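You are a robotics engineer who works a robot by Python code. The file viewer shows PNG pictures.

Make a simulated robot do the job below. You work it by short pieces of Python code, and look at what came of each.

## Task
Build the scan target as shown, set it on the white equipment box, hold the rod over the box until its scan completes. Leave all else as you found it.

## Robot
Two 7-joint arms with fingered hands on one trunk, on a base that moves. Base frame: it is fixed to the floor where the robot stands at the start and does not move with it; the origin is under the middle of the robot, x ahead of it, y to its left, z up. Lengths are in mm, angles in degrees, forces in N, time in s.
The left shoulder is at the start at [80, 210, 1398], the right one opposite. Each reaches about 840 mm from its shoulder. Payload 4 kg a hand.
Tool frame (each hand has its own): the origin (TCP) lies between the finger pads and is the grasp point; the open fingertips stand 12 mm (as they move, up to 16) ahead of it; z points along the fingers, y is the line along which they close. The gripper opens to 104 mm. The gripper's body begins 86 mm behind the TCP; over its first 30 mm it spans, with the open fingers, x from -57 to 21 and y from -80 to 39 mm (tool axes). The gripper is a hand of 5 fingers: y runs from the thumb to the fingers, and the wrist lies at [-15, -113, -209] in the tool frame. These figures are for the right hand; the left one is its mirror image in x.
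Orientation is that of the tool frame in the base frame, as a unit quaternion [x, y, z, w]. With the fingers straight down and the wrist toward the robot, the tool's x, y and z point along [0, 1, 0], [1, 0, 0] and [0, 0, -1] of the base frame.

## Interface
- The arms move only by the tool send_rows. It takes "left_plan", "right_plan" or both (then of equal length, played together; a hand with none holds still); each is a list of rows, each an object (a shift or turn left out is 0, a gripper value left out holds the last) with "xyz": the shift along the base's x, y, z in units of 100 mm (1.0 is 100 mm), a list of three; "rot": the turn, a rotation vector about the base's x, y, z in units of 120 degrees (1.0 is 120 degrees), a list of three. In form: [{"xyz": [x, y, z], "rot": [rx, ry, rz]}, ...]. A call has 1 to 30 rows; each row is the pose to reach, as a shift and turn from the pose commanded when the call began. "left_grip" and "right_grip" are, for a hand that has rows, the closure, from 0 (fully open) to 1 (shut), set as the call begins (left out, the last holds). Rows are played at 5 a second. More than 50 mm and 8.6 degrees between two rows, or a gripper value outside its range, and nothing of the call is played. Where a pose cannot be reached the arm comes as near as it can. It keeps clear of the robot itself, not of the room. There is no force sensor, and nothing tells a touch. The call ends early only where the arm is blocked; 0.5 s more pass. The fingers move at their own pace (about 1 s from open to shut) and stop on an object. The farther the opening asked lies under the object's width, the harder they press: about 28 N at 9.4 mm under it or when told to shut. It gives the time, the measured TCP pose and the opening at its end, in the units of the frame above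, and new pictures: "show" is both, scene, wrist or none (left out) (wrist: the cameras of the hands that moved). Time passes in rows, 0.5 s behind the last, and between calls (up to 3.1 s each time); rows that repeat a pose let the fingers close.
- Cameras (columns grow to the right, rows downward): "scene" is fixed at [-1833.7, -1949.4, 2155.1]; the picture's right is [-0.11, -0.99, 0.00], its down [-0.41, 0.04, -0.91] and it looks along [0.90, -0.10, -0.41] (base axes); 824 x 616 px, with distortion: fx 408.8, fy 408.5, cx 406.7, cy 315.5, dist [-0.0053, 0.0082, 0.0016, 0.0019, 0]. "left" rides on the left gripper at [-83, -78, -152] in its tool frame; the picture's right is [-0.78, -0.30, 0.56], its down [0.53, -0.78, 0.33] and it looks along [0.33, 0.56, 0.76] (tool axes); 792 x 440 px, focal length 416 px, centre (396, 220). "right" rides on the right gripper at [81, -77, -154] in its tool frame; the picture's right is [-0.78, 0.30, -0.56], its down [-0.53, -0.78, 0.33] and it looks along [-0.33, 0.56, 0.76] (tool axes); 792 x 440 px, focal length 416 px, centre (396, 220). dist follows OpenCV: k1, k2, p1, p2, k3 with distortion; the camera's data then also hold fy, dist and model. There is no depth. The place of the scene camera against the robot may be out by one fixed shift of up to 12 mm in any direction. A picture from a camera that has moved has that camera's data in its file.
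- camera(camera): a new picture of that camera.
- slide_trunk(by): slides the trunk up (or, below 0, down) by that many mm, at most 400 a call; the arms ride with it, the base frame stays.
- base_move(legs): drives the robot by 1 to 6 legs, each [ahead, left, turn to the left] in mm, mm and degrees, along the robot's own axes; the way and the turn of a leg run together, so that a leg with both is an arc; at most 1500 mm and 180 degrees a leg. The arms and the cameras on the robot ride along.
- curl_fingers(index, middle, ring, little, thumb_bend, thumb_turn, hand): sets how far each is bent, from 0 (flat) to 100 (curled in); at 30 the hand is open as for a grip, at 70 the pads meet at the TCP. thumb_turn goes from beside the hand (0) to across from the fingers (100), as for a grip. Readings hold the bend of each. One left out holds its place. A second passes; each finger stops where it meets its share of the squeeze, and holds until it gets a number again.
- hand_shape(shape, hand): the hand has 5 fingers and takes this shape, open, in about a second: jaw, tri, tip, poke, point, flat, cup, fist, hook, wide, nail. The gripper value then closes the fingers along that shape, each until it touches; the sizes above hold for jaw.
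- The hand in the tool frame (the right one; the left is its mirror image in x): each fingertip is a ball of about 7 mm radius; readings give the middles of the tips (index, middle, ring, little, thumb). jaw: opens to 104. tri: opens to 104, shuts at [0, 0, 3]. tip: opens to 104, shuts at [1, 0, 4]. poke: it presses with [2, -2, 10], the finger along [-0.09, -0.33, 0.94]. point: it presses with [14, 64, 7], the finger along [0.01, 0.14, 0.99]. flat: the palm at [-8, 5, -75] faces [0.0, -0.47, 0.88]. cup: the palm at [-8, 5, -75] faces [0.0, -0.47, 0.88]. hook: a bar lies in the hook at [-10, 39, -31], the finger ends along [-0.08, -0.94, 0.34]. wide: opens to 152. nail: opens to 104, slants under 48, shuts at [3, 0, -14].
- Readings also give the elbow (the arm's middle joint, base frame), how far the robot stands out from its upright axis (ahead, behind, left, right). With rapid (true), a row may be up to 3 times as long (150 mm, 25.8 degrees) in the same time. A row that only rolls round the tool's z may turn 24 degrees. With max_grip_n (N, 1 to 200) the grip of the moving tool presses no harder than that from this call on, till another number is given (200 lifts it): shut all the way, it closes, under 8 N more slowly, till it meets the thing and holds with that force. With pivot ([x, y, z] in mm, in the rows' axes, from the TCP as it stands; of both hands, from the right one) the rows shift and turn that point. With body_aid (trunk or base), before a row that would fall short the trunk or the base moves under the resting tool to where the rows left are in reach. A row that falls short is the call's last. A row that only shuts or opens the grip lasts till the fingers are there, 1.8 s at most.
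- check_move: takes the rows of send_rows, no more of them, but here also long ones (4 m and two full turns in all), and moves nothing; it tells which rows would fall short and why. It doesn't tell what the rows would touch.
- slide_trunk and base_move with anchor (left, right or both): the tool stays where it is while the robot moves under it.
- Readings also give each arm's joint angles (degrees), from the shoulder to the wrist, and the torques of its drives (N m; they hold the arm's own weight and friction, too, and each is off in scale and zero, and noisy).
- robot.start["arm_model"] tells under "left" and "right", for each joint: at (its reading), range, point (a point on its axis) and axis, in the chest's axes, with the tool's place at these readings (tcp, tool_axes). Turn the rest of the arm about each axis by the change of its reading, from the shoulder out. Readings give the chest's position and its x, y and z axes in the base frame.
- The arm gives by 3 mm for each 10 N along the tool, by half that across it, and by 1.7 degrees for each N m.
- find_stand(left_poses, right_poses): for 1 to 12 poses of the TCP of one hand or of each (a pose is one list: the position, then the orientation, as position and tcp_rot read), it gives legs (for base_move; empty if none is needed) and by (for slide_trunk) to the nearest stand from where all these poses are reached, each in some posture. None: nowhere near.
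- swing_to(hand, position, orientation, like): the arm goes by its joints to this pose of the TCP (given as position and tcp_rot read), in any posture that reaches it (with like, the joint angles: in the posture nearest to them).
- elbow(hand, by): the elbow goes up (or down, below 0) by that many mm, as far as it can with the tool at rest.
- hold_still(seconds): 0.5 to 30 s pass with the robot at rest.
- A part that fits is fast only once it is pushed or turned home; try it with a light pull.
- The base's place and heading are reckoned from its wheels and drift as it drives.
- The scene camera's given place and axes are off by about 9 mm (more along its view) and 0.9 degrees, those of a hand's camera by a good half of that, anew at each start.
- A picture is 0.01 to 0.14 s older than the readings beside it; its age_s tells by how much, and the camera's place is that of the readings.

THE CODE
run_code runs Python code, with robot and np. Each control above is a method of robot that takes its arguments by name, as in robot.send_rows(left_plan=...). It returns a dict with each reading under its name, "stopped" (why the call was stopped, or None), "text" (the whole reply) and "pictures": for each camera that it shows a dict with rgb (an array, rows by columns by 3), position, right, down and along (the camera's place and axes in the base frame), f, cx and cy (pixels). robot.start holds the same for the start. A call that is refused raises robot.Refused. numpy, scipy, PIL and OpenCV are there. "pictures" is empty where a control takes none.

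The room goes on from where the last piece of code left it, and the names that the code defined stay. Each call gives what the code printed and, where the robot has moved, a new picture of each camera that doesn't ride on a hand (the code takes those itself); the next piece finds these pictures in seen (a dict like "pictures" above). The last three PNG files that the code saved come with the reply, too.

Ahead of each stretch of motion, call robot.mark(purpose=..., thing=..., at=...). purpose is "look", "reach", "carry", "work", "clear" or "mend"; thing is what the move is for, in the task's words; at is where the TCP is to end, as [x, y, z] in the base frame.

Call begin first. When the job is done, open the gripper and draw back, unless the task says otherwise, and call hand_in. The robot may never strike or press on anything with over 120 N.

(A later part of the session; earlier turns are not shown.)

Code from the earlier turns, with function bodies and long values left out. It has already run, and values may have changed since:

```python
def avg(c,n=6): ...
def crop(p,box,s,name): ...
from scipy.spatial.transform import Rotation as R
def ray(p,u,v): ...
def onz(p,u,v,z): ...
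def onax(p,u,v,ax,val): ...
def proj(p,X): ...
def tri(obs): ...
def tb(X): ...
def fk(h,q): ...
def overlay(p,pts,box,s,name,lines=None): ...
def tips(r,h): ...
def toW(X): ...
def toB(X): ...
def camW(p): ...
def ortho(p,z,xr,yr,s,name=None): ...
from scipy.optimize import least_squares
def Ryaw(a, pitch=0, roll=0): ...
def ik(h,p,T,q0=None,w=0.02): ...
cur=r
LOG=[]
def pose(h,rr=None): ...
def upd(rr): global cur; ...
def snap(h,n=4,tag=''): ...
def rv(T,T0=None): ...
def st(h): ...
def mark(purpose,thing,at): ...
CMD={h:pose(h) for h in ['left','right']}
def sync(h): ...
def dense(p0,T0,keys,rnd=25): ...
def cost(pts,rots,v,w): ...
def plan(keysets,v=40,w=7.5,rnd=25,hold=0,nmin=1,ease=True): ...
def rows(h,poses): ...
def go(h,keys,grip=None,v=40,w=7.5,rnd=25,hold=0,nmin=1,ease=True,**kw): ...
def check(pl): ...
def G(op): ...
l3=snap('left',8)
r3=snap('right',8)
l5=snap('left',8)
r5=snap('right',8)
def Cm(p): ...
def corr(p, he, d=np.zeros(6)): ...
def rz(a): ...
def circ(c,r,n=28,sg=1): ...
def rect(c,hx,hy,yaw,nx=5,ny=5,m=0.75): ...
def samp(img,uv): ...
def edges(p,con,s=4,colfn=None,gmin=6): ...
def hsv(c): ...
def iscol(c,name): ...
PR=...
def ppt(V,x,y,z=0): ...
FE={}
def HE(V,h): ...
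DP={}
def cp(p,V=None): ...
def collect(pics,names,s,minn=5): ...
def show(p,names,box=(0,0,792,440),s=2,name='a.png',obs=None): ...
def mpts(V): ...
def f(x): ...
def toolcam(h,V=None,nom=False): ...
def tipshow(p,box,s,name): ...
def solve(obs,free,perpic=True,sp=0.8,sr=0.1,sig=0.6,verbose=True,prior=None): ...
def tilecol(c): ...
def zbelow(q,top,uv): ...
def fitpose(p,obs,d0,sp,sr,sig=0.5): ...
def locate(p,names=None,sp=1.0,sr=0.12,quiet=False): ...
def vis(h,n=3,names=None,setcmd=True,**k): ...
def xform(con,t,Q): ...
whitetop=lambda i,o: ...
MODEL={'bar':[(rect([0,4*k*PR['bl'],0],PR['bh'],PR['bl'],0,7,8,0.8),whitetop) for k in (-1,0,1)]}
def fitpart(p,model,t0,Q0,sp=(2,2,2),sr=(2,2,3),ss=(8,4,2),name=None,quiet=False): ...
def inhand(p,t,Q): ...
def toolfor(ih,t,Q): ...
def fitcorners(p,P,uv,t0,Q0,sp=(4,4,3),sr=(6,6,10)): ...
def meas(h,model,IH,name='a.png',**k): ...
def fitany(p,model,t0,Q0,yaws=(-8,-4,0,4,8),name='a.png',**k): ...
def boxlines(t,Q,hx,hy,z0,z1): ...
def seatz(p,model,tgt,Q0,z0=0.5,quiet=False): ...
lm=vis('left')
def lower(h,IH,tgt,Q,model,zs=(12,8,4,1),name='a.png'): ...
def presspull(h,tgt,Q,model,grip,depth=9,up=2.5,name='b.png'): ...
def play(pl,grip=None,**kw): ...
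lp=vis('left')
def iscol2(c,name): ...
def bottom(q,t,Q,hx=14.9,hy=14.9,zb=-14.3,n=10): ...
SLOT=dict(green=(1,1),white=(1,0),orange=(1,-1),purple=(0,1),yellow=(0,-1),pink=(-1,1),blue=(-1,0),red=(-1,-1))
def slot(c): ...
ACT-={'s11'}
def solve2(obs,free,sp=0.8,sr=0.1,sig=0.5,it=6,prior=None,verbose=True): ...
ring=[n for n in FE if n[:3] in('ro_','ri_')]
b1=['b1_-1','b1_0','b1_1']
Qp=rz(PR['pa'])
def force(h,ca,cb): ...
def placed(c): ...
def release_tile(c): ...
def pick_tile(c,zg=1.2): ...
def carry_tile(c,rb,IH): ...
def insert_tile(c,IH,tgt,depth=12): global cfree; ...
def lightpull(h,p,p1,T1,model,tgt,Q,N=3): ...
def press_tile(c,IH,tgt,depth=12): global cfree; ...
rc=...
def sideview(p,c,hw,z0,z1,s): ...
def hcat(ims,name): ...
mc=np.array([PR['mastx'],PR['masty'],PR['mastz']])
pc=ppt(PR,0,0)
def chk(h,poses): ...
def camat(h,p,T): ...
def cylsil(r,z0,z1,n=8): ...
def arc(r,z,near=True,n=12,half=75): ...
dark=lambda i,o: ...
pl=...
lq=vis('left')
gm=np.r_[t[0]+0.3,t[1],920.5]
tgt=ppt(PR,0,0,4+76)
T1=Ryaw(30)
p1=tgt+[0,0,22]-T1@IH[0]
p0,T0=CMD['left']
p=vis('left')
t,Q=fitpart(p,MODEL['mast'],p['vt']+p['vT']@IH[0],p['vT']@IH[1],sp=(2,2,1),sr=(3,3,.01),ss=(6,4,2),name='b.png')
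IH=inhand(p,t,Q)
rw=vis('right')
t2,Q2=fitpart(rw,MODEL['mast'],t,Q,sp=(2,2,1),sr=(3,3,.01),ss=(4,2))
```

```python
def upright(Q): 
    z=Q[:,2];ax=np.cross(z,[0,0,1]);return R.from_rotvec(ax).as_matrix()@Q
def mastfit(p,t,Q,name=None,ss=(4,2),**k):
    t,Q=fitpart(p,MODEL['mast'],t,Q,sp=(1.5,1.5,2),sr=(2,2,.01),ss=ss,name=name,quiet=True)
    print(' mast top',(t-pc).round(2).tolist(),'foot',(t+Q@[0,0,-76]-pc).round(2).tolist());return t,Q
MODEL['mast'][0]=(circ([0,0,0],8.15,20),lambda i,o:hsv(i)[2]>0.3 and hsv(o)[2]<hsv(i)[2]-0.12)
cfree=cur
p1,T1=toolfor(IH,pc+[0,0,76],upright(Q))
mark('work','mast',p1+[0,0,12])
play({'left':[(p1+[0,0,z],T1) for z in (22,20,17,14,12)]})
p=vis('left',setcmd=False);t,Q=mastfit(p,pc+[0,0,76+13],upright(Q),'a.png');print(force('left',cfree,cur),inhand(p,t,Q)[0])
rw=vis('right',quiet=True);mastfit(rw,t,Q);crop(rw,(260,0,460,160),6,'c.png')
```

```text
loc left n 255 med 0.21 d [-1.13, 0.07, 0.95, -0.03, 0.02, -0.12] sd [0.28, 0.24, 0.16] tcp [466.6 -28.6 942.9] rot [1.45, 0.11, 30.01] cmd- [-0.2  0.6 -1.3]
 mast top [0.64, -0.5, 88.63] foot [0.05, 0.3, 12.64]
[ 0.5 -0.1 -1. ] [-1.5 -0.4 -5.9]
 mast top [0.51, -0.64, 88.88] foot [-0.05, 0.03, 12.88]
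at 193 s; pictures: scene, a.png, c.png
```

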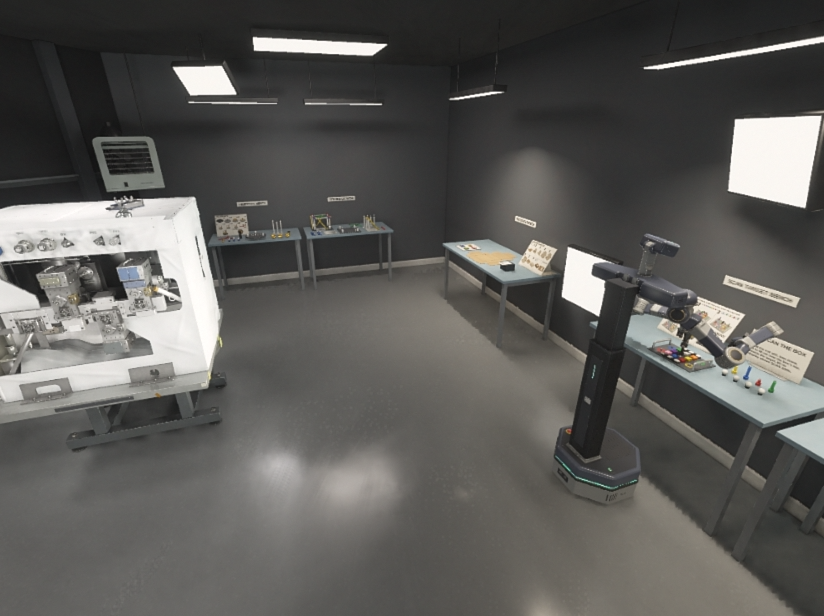

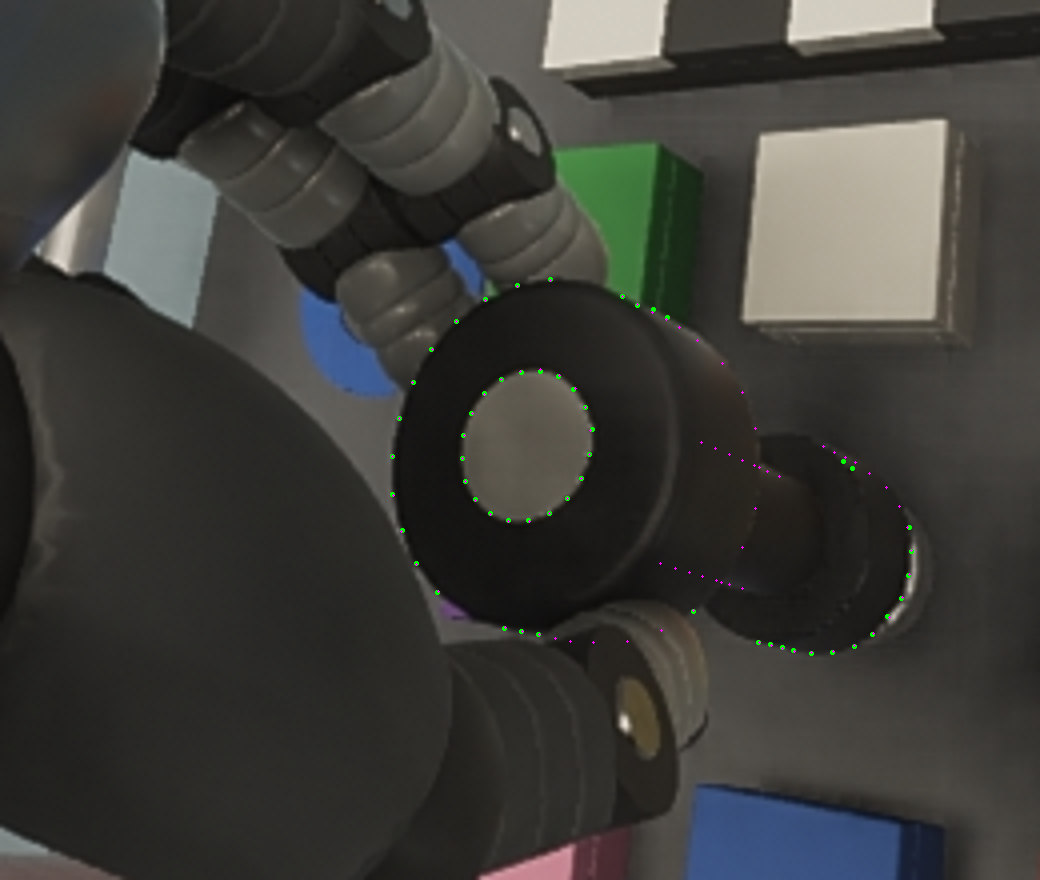

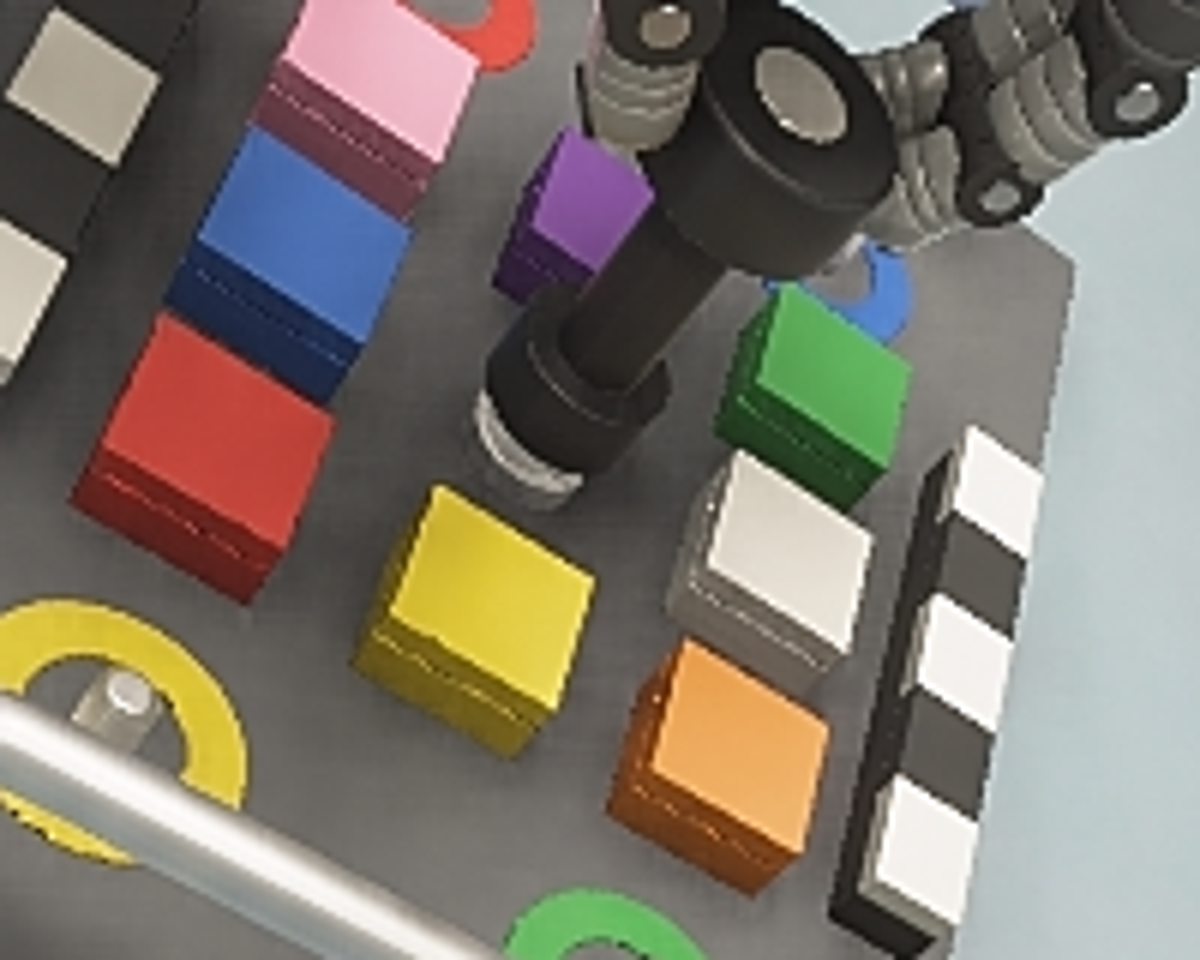

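```python
disc=[(circ([0,0,0],10.8,24),lambda i,o:hsv(i)[2]>0.7 and hsv(o)[2]<hsv(i)[2]-0.1)]
print('disc top',fitpart(rc if False else LOG[32],disc,pc+[0,0,4],np.eye(3),sp=(.1,.1,3),sr=(.01,.01,.01),ss=(4,2))[0]-pc)
play({'left':[(p1+[0,0,z],T1) for z in (9,6,4)]})
p=vis('left',setcmd=False);t,Q=mastfit(p,pc+[0,0,76+9],upright(Q),'a.png',ss=(6,4,2));print(force('left',cfree,cur),inhand(p,t,Q)[0])
rw=vis('right',quiet=True);mastfit(rw,t,Q);crop(rw,(260,0,460,160),6,'c.png')
```

```text
part n 24 med 0.31 t [466.54, -29.64, 864.58] rot [-0.0, 0.0, 0.0] sd [0.08, 0.07, 0.37, 0.01, 0.01, 0.01]
disc top [0.1 0.1 4.5]
loc left n 248 med 0.20 d [0.75, 0.31, -0.3, -0.09, -0.05, -0.09] sd [0.28, 0.23, 0.16] tcp [467.6 -28.2 937.8] rot [1.32, 0.15, 30.02] cmd- [-1.3  0.2 -4.2]
 mast top [0.23, -0.01, 86.66] foot [-0.19, -0.58, 10.66]
[-1.   0.8  5.1] [-0.7 -1.6 -9. ]
 mast top [0.23, 0.29, 86.47] foot [-0.23, -0.29, 10.47]
at 194 s; pictures: scene, a.png, c.png
```

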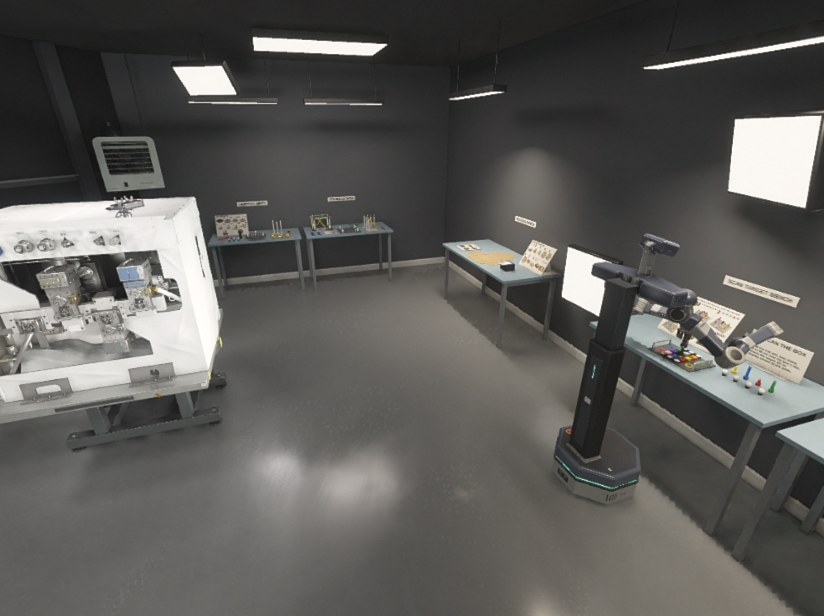

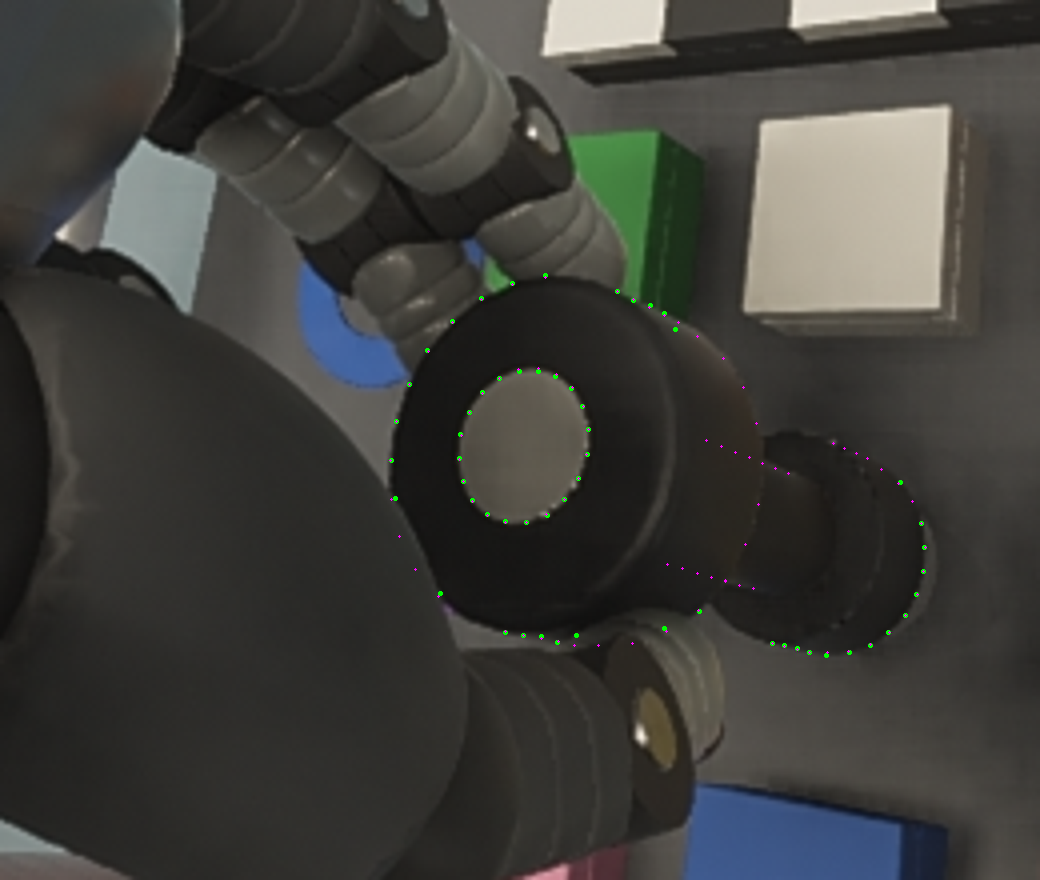

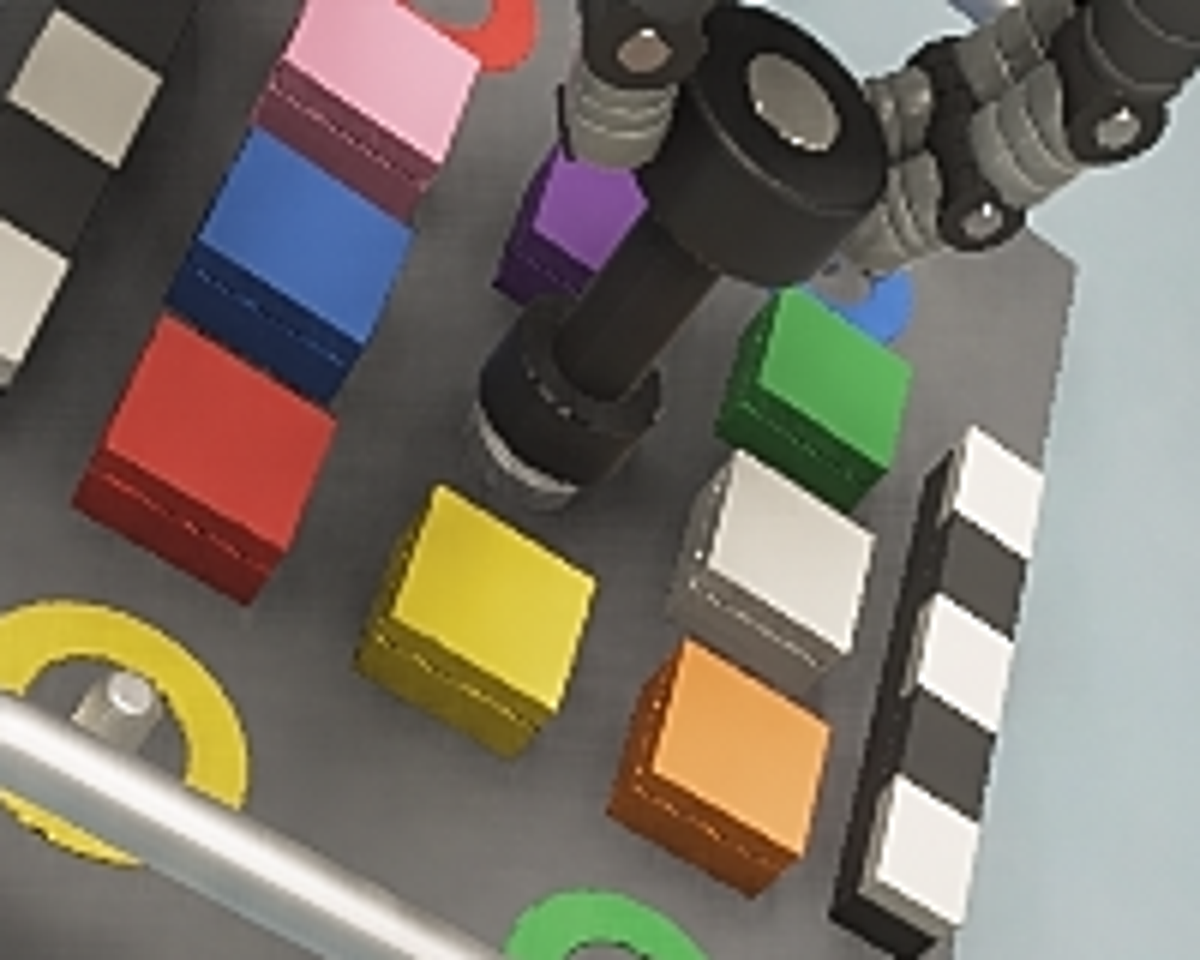

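```python
def turnrows(h,ang,dz,step=15):
    p0,T0=CMD[h];n=int(np.ceil(abs(ang)/step))+1;sp=np.ones(n);sp[0]=sp[-1]=0.5;s=np.cumsum(sp)/sp.sum();c=np.r_[pc[:2],0]
    return [(c+rz(ang*k)@(p0-c)+[0,0,dz*k],rz(ang*k)@T0) for k in s]
p0,T0=CMD['left'];print(CMD['left'][0],p['vt'])
ps=turnrows('left',-90,1.5)
try:
    print(chk('left',ps)[0])
    play({'left':ps})
except robot.Refused as e: print('refused',e)
def watch(t,Q):
    p=vis('left',setcmd=False);t,Q=mastfit(p,t,upright(Q),'a.png',ss=(6,4,2));print(' inhand',inhand(p,t,Q)[0],'open',cur['left_opening'],'tq',cur['left_joint torques'],cur['left_fingertips'][0],cur['left_fingertips'][1],cur['left_fingertips'][4],cur['chest position'])
    rw=vis('right',quiet=True);print(' right loc',DP[rw['i']].round(2).tolist(),rw['vt']);mastfit(rw,t,Q);crop(rw,(260,0,460,160),5,'c.png');return p,t,Q
p,t,Q=watch(t,Q)
```

```text
[466.4 -27.9 933.7] [467.6 -28.2 937.8]
every row is in reach
loc left n 255 med 0.21 d [0.45, -0.02, 0.31, 0.11, 0.03, -0.17] sd [0.23, 0.22, 0.17] tcp [467.6 -30.2 936.7] rot [0.88, -0.85, -60.12] cmd- [ 0.6  0.5 -1.5]
 mast top [0.07, -0.17, 86.45] foot [-0.66, 0.04, 10.46]
 inhand [-0.6 -0.7 -9.9] open 30.5 tq [0.25, 14.08, 4.94, 1.11, -0.37, 1.37, -0.2] [-9.5, 22.7, 4.6] [8.8, 21.6, 3.9] [-1.1, -25.0, 2.8] [85.8, -3486.9, 1298.2]
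 right loc [-0.73, -0.93, -0.03, -0.1, -0.05, -0.08] [ 470.1 -304.7 1020.3]
 mast top [0.04, -0.4, 86.63] foot [-0.19, -0.91, 10.64]
at 196 s; pictures: scene, a.png, c.png
```

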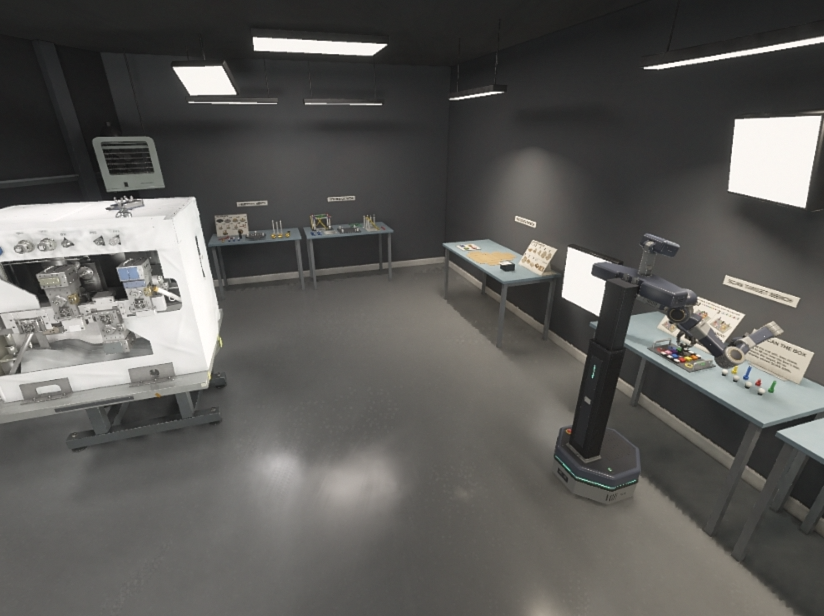

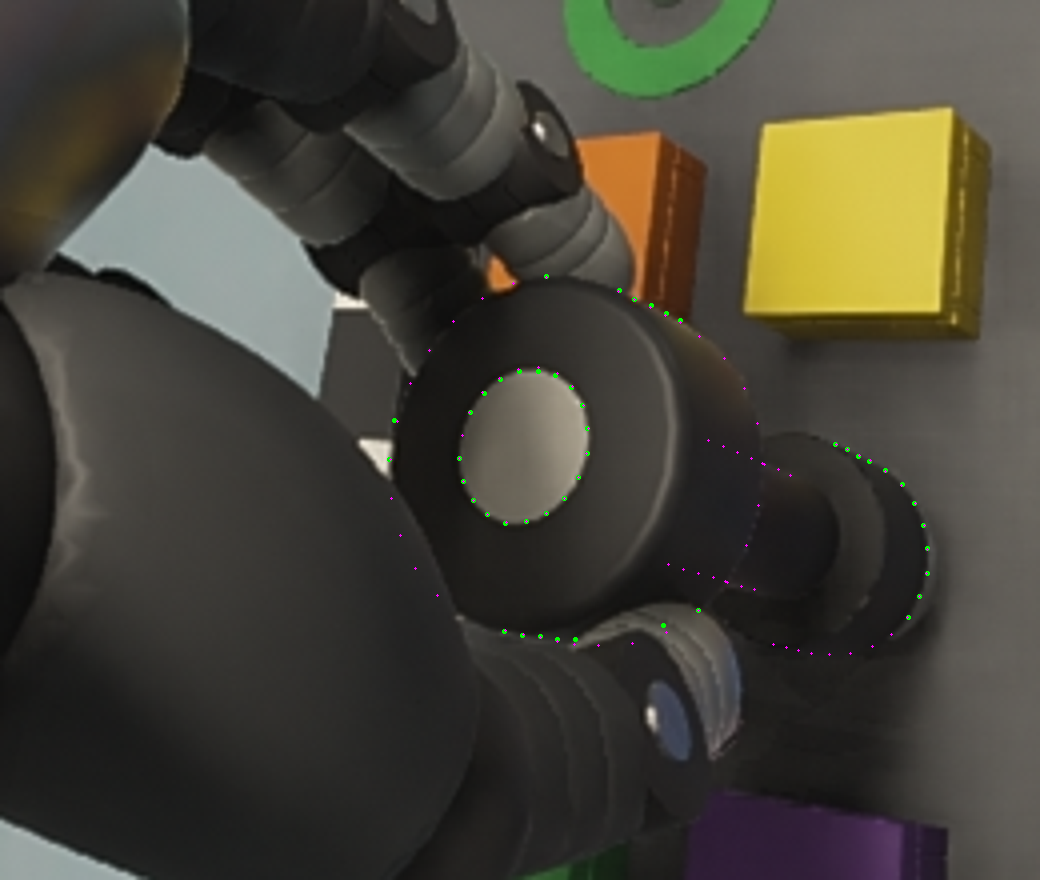

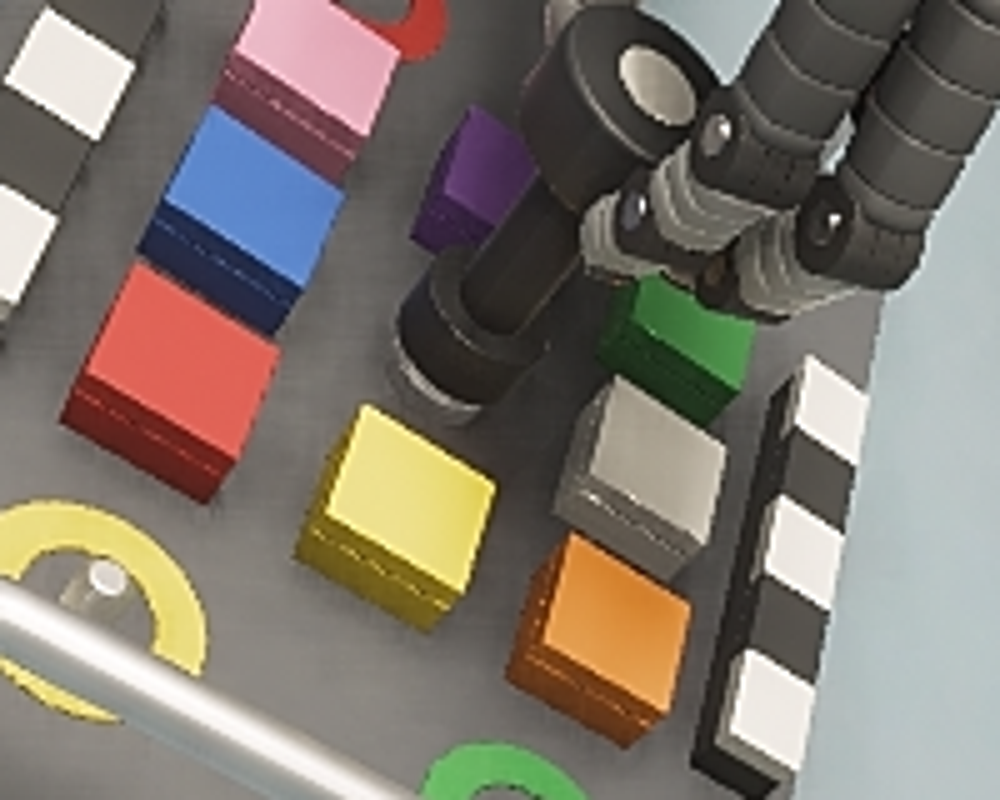

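```python
ps=turnrows('left',-90,-0.3);print(chk('left',ps)[0])
play({'left':ps});st('left')
p,t,Q=watch(t,Q)
```

```text
every row is in reach
left tcp [465.9 -30.6 937.6] rot [  -0.5   -2.  -149.9] open 30.7 q [-0.2, 71.9, -87.4, 41.4, 111.9, -89.9, -112.0] t 199.0
loc left n 241 med 0.21 d [-0.43, 1.19, -0.99, -0.02, -0.11, -0.17] sd [0.28, 0.22, 0.16] tcp [465.9 -31.3 936. ] rot [-0.28, -2.2, -150.1] cmd- [ 0.6 -0.2 -1.2]
 mast top [-0.38, -0.13, 85.55] foot [0.06, 0.49, 9.55]
 inhand [-0.9 -0.8 -9.7] open 30.7 tq [-0.15, 17.25, 2.4, 1.74, 0.42, -0.84, -0.09] [-9.4, 22.3, 4.6] [7.8, 20.6, 4.1] [0.0, -25.7, 3.1] [85.9, -3489.4, 1297.0]
 right loc [-0.87, -0.74, -0.01, -0.11, -0.06, -0.08] [ 470.3 -304.9 1020.1]
 mast top [0.09, 0.59, 85.79] foot [-0.16, -0.49, 9.8]
at 199 s; pictures: scene, a.png, c.png
```

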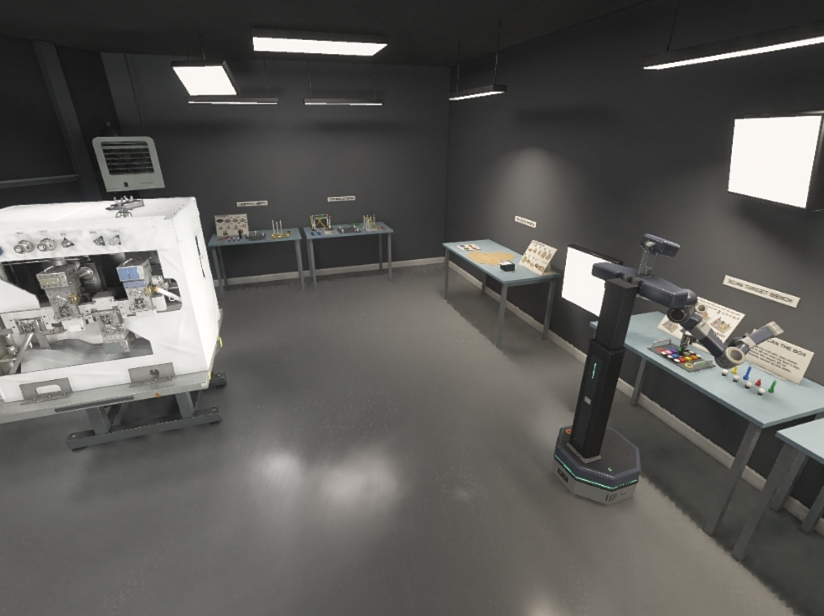

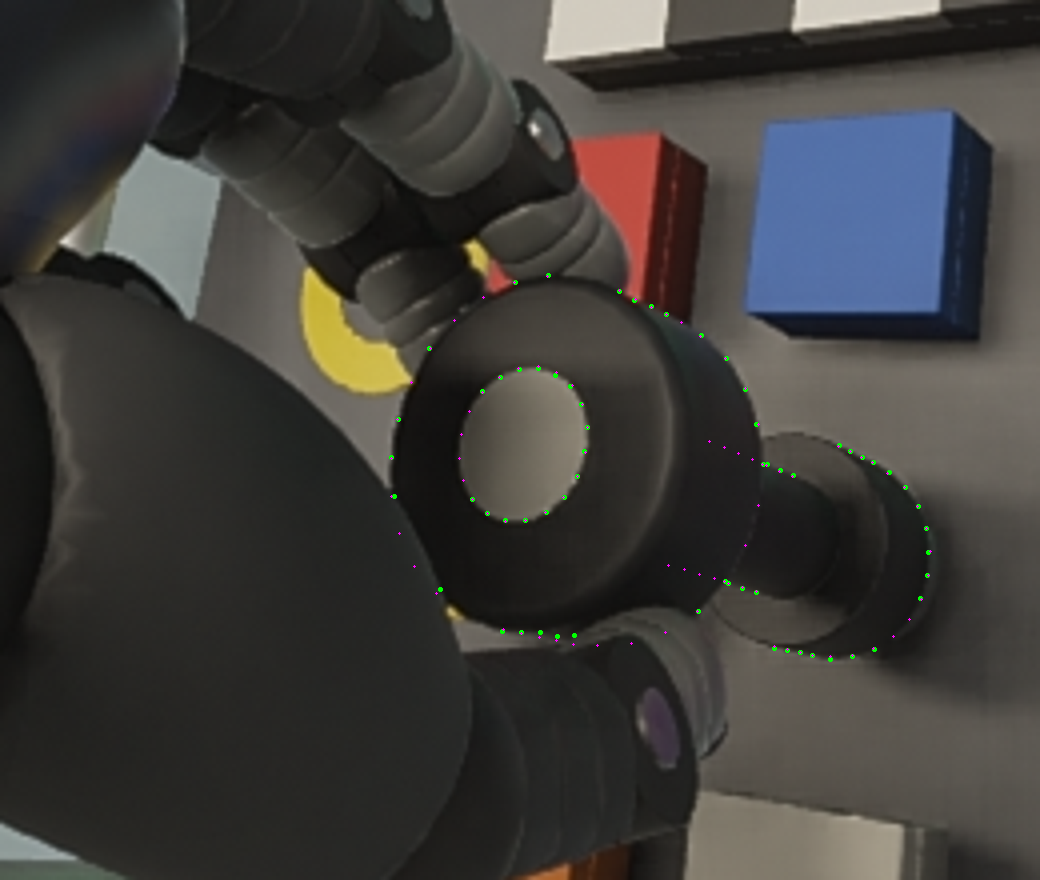

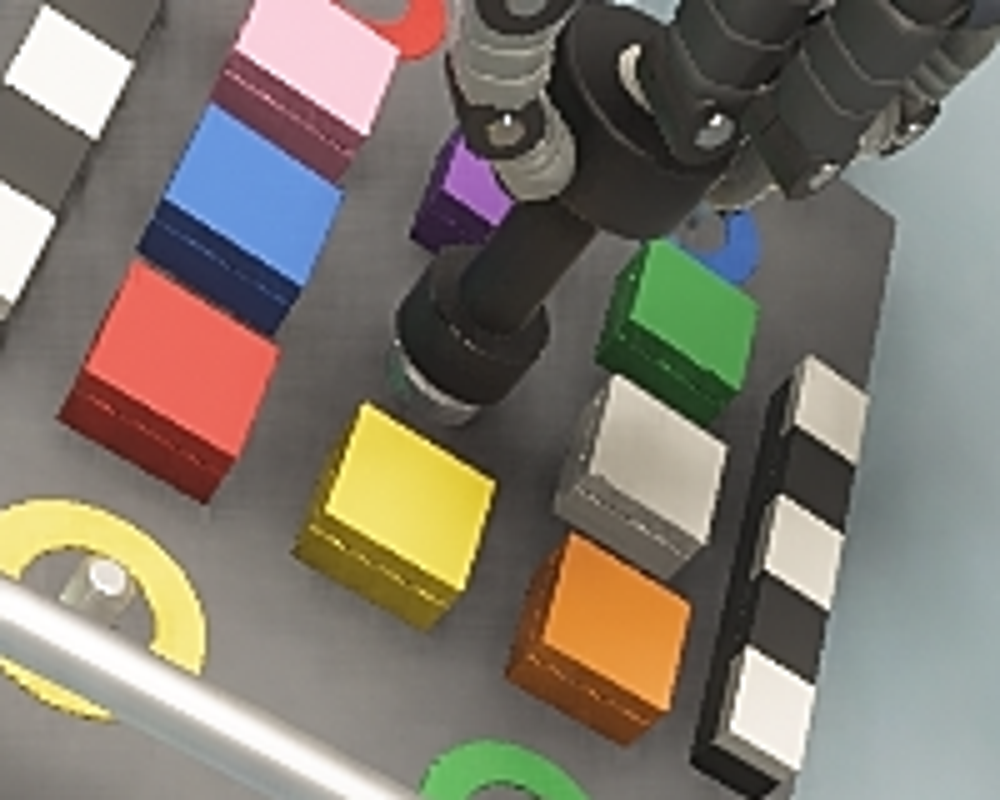

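```python
def back(h,ztop,y0,y1,op=54):
    p0,T0=CMD[h];n=int(np.ceil(abs(y1-y0)/20))+1;sp=np.ones(n);sp[0]=sp[-1]=0.5;s=np.cumsum(sp)/sp.sum()
    def tp(a): T=Ryaw(a);return np.r_[pc[:2],ztop-5.5]-T@np.array([-0.8,-0.6,0]),T
    a=tp(y0);ps=[a]+[tp(y0+(y1-y0)*k) for k in s]
    play({h:ps},{h:G(op)})
def stroke(t,Q,y0=30,ang=-180,dz=-3,regrip=30):
    mark('work','mast',CMD['left'][0])
    back('left',t[2],-150,y0)
    p=vis('left',quiet=True);t,Q=mastfit(p,t,upright(Q))
    T=Ryaw(y0);g=np.r_[pc[:2],t[2]-5.5]-T@np.array([-0.8,-0.6,0])
    play({'left':[(g,T)]},{'left':G(regrip)})
    play({'left':turnrows('left',ang,dz,18)});st('left')
    return watch(t-[0,0,1.2],Q)
CMD['left']=(p['vt']-[0,0,0.5],p['vT'])
p,t,Q=stroke(t,Q)
```

```text
mast top [0.1, 0.12, 85.86] foot [-0.18, -0.54, 9.86]
left tcp [466.1 -29.2 940.1] rot [  -0.5   -0.1 -149.8] open 32.3 q [-1.2, 73.4, -90.4, 40.2, 114.7, -89.8, -111.7] t 206.0
loc left n 242 med 0.24 d [-0.39, 0.78, 0.79, -0.07, -0.04, -0.27] sd [0.29, 0.24, 0.17] tcp [466.5 -30.2 938.6] rot [-0.23, -0.4, -150.01] cmd- [-0.2 -0.5 -1.1]
 mast top [-0.23, -0.07, 85.16] foot [0.23, 0.75, 9.17]
 inhand [-0.5  0.1 -6.7] open 32.3 tq [-1.11, 16.94, 2.06, 1.04, 0.39, -0.59, -0.22] [-8.5, 23.2, 4.6] [9.3, 21.4, 3.1] [-0.4, -23.1, 3.1] [86.5, -3487.9, 1297.5]
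 right loc [-0.89, -0.78, -0.24, -0.09, -0.06, -0.1] [ 470.3 -304.5 1019.8]
 mast top [-0.05, 0.48, 85.14] foot [-0.14, -0.37, 9.14]
at 206 s; pictures: scene, a.png, c.png
```

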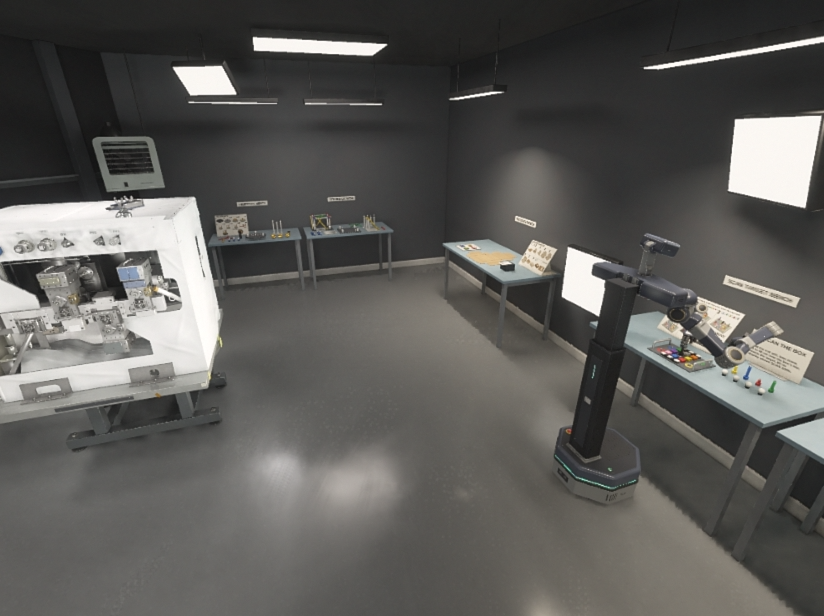

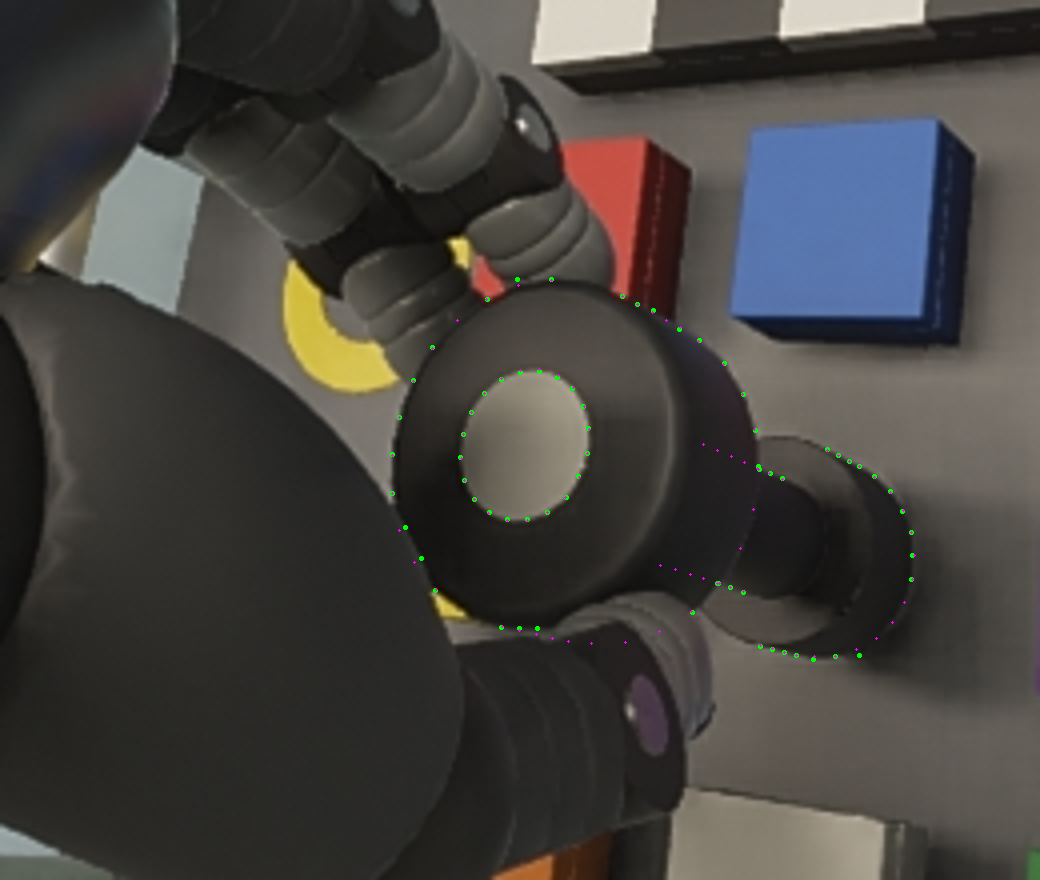

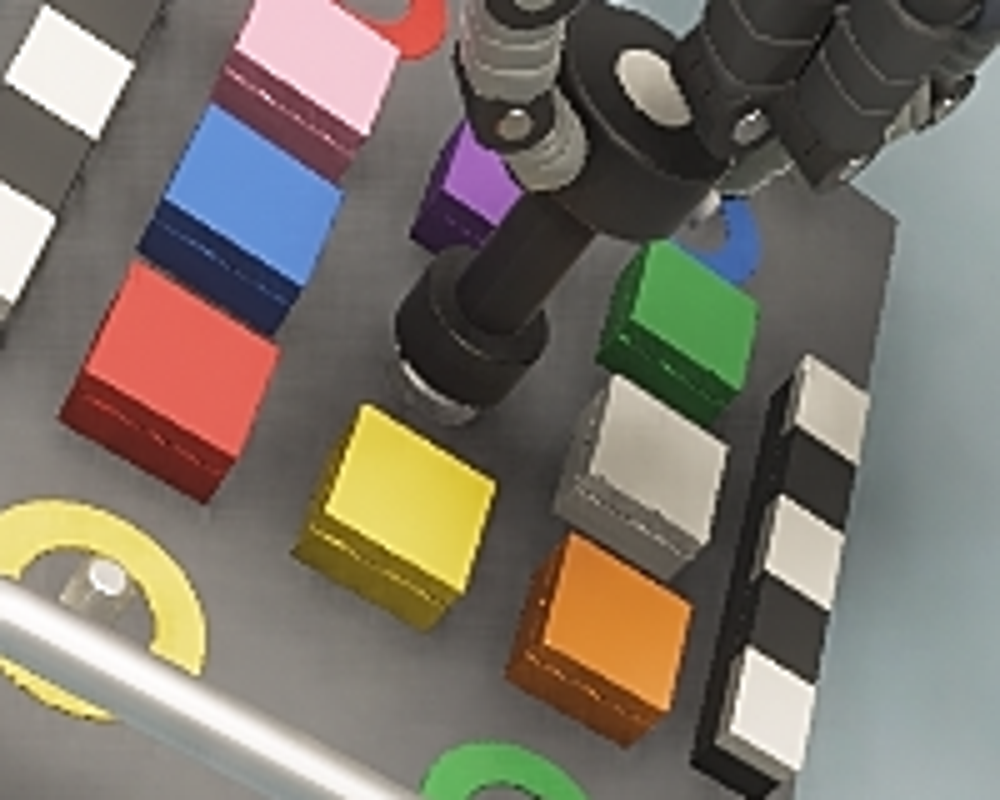

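```python
RWREF=cp(LOG[-1])
PLATEF=lambda:[n for n in ACT if n[:2] in('ro','ri','p_','pb')]
def platefit(q,ss=(8,4,2),x0=(0,0,0),quiet=False):
    V=dict(PR);x=np.array(x0,float);ns=PLATEF()
    def VV(x): V=dict(PR);V['px']+=x[0];V['py']+=x[1];V['pa']+=x[2];return V
    for s in ss:
        V=VV(x);ob=[(n,edges(q,FE[n][0](V),s,FE[n][1])) for n in ns];ob=[o for o in ob if len(o[1])>3];E=np.concatenate([e for n,e in ob]);sig=max(.4,s/4)
        def f(x):
            V=VV(x);z=((proj(q,np.concatenate([FE[n][0](V)[0][e[:,0].astype(int)] for n,e in ob]))-E[:,1:3])*E[:,3:5]).sum(1)/sig;return np.sign(z)*np.sqrt(np.log1p(z*z))
        so=least_squares(f,x);x=so.x
    if not quiet: print(' plate moved',x.round(2).tolist(),'n',len(E),'med %.2f'%np.median(abs(so.fun)*sig))
    return x
def rwatch():
    p=snap('right',3);q=dict(RWREF);q['rgb']=p['rgb'];q.pop('flt',None);return q
def stroke(t,Q,ya,y0=40,y1=-160,dz=-2.2,regrip=30):
    mark('work','mast',CMD['left'][0])
    back('left',t[2],ya,y0)
    p=vis('left',quiet=True)
    T=Ryaw(y0);g=np.r_[pc[:2],t[2]-5.5]-T@np.array([-0.8,-0.6,0])
    play({'left':[(g,T)]},{'left':G(regrip)})
    play({'left':turnrows('left',y1-y0,dz,18)})
    x=platefit(rwatch())
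    p=vis('left',setcmd=False);t,Q=mastfit(p,t-[0,0,.6],upright(Q),'a.png');print(' open',cur['left_opening'],'tq',cur['left_joint torques'],cur['left_fingertips'][0],cur['left_fingertips'][1],cur['left_fingertips'][4],cur['clock'])
    return p,t,Q,x
ya=-150
for k in range(5):
    z0=t[2];p,t,Q,x=stroke(t,Q,ya);ya=-160
    if np.abs(x).max()>1.0 or t[2]-pc[2]<81.6 or z0-t[2]<0.3: break
q=rwatch();crop(q,(260,0,460,160),5,'c.png')
```

```text
plate moved [-0.32, -0.37, 0.01] n 341 med 0.14
loc left n 241 med 0.19 d [0.39, 1.23, 0.57, -0.06, -0.14, -0.22] sd [0.24, 0.2, 0.17] tcp [466.1 -30.4 938.5] rot [0.08, -0.71, -160.11] cmd- [ 0.  -0.2 -0.9]
 mast top [-0.19, -0.02, 84.72] foot [0.44, 0.79, 8.73]
 open 32.5 tq [-1.49, 17.42, 2.41, 1.15, 0.63, -0.71, -0.16] [-7.8, 21.8, 3.8] [9.1, 22.6, 4.0] [0.0, -24.4, 2.6] 213.0
 plate moved [-0.21, 0.24, 0.02] n 334 med 0.12
loc left n 239 med 0.21 d [-0.63, 0.58, -0.32, 0.02, -0.05, -0.26] sd [0.24, 0.2, 0.17] tcp [466.5 -31.7 936.8] rot [0.36, -0.14, -159.88] cmd- [-0.4  1.1  0.4]
 mast top [-0.16, -0.02, 84.05] foot [0.48, 0.81, 8.06]
 open 32.6 tq [-0.59, 18.62, 1.79, 1.3, 0.35, -1.53, -0.05] [-9.7, 23.0, 3.7] [9.1, 21.8, 3.4] [1.1, -24.1, 2.6] 220.4
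 plate moved [-0.12, -0.2, 0.03] n 335 med 0.12
loc left n 238 med 0.23 d [0.06, 0.46, 0.19, 0.03, -0.15, -0.22] sd [0.25, 0.2, 0.17] tcp [465.1 -30.6 937.2] rot [0.27, -0.17, -160.05] cmd- [ 1.1 -0.1 -0.7]
 mast top [-0.31, -0.11, 83.29] foot [0.33, 0.67, 7.29]
 open 32.0 tq [-1.52, 17.59, 2.05, 1.23, 0.69, -1.05, -0.21] [-9.1, 22.4, 4.0] [8.2, 20.8, 2.4] [-1.0, -25.1, 2.5] 227.8
 plate moved [0.05, -0.4, 0.01] n 336 med 0.13
loc left n 244 med 0.21 d [0.75, 1.55, 1.07, -0.09, -0.04, -0.05] sd [0.24, 0.19, 0.17] tcp [466.7 -30.8 937.2] rot [0.19, -0.62, -159.86] cmd- [-0.6  0.1 -1.4]
 mast top [-0.18, 0.0, 82.74] foot [0.46, 0.86, 6.74]
 open 30.7 tq [-0.88, 19.78, 2.13, 0.82, 0.39, -0.28, -0.22] [-9.4, 23.3, 3.7] [8.9, 22.4, 3.8] [-1.2, -23.9, 2.6] 235.1
 plate moved [-0.43, -0.13, 0.01] n 330 med 0.12
loc left n 239 med 0.22 d [0.07, 1.38, 0.15, -0.03, -0.16, -0.11] sd [0.24, 0.2, 0.17] tcp [465.4 -30.5 935.6] rot [-0.54, -1.17, -160.05] cmd- [ 0.8 -0.1 -0.4]
 mast top [-0.35, -0.07, 81.78] foot [0.39, 0.83, 5.79]
 open 32.0 tq [-1.49, 17.08, 1.9, 1.79, 0.72, -1.08, -0.09] [-8.2, 20.8, 3.7] [7.5, 20.7, 2.9] [0.5, -24.0, 2.6] 242.0
at 242 s; pictures: scene, a.png, c.png
```

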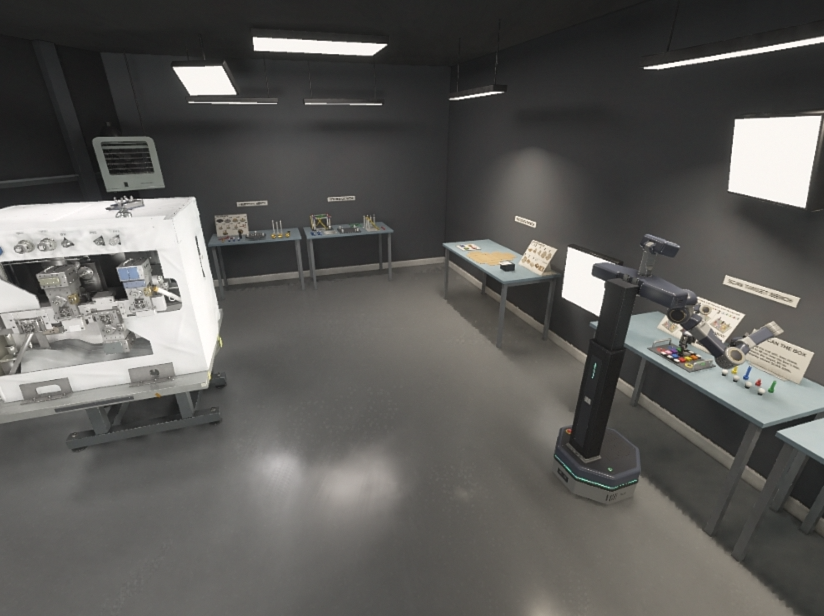

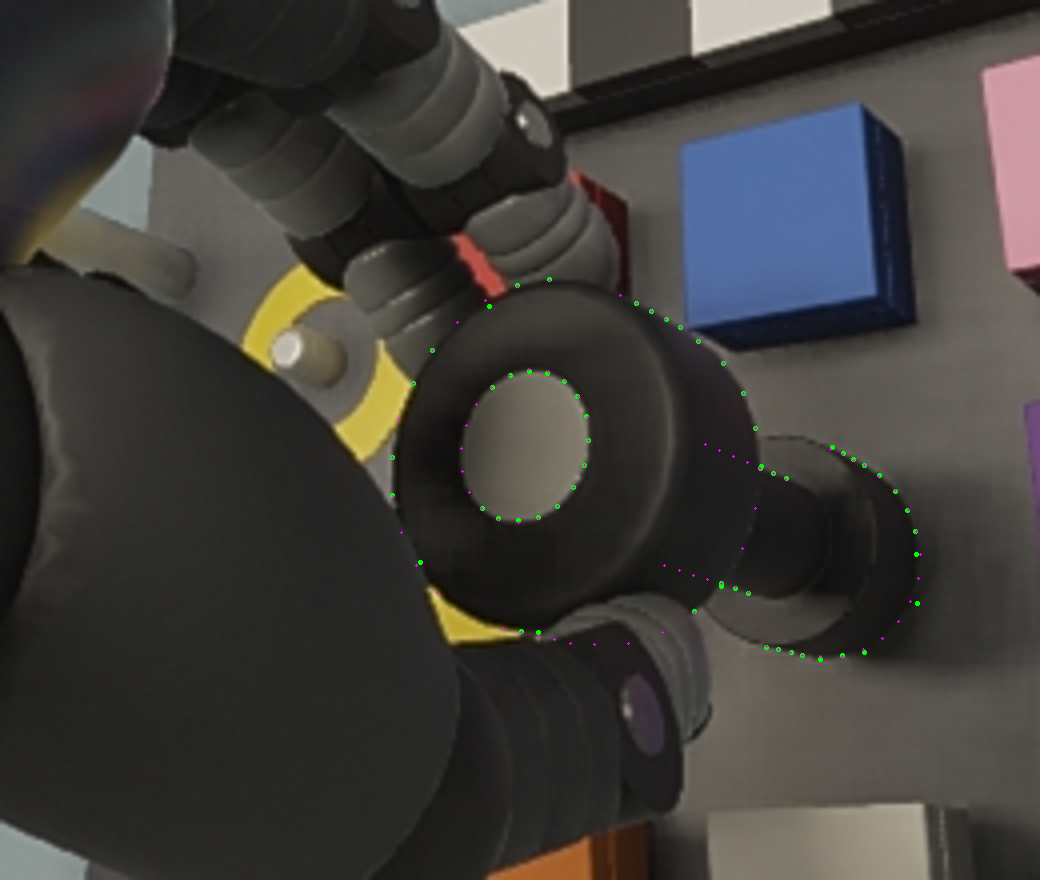

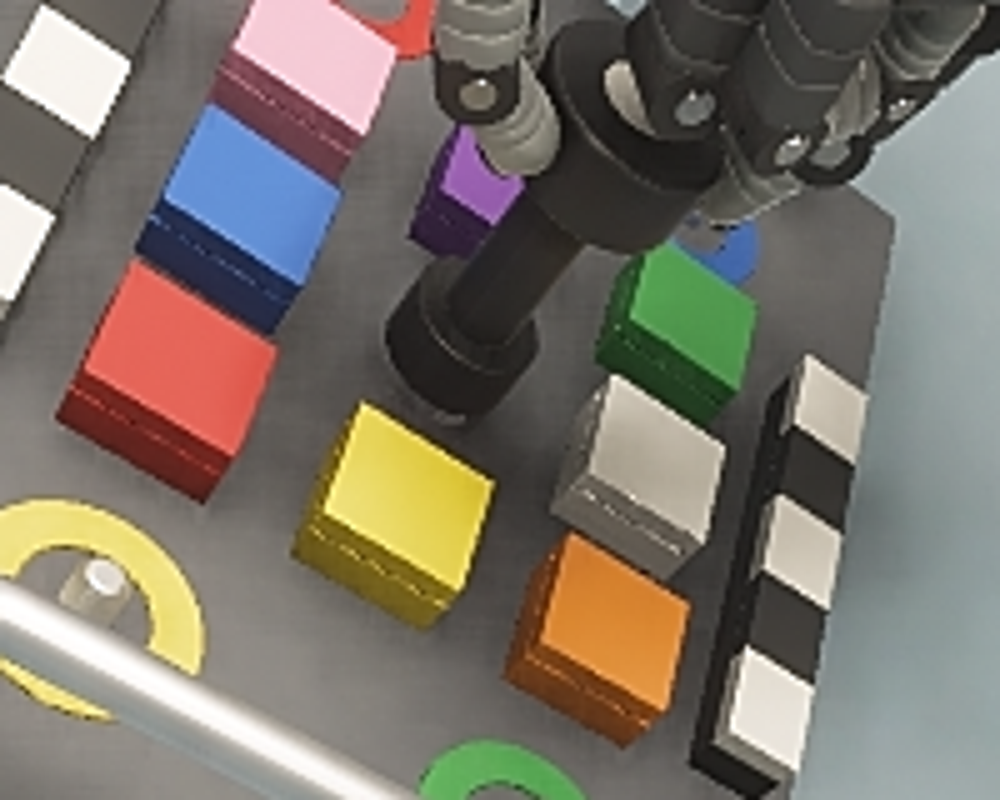

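```python
def tubesil(q,A,B,r,n=14):
    ax=(B-A)/np.linalg.norm(B-A);v=q['position']-A;v-=ax*(v@ax);d=np.linalg.norm(v);e1=v/d;e2=np.cross(ax,e1);da=np.arccos(r/d);P=[];N=[]
    for s in (1,-1):
        e=e1*np.cos(da)+s*e2*np.sin(da)
        for k in np.linspace(0,1,n): P.append(A+k*(B-A)+r*e);N.append(e)
    return np.array(P),np.tile(ax,(len(P),1)),np.array(N)
x=np.array([138.,42.,6.])
views=[(l5,1),(lp,1),(l3,1),(r3,-1),(r5,1),(RWREF,-1),(LOG[32],1)]
def hcon(q,sg,x): return tubesil(q,ppt(PR,-50,sg*x[0],x[1]),ppt(PR,50,sg*x[0],x[1]),x[2])
qs=[(cp(p) if p is not RWREF else p,sg) for p,sg in views]
for s in (10,6,3,2):
    ob=[(q,sg,edges(q,hcon(q,sg,x),s,None,10)) for q,sg in qs];ob=[o for o in ob if len(o[2])]
    def f(x):
        z=np.concatenate([((proj(q,hcon(q,sg,x)[0][e[:,0].astype(int)])-e[:,1:3])*e[:,3:5]).sum(1) for q,sg,e in ob])/max(.5,s/4);return np.sign(z)*np.sqrt(np.log1p(z*z))
    x=least_squares(f,x).x;print(x)
HY,HZ,HR=x
def hl(sg): return [[ppt(PR,-70,sg*HY,0),ppt(PR,-70,sg*HY,HZ),ppt(PR,70,sg*HY,HZ),ppt(PR,70,sg*HY,0)]]
overlay(cp(l5),hcon(cp(l5),1,x)[0],(500,0,792,240),4,'a.png',hl(1));overlay(RWREF,hcon(RWREF,-1,x)[0],(170,0,470,250),4,'b.png',hl(-1));overlay(cp(r5),hcon(cp(r5),1,x)[0],(300,0,600,250),4,'c.png',hl(1)+hl(-1))
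```

```text
[139.3  39.9   4.9]
[140.   39.5   4.7]
[140.2  39.8   4.6]
[140.2  39.9   4.6]
at 242 s; pictures: a.png, b.png, c.png
```

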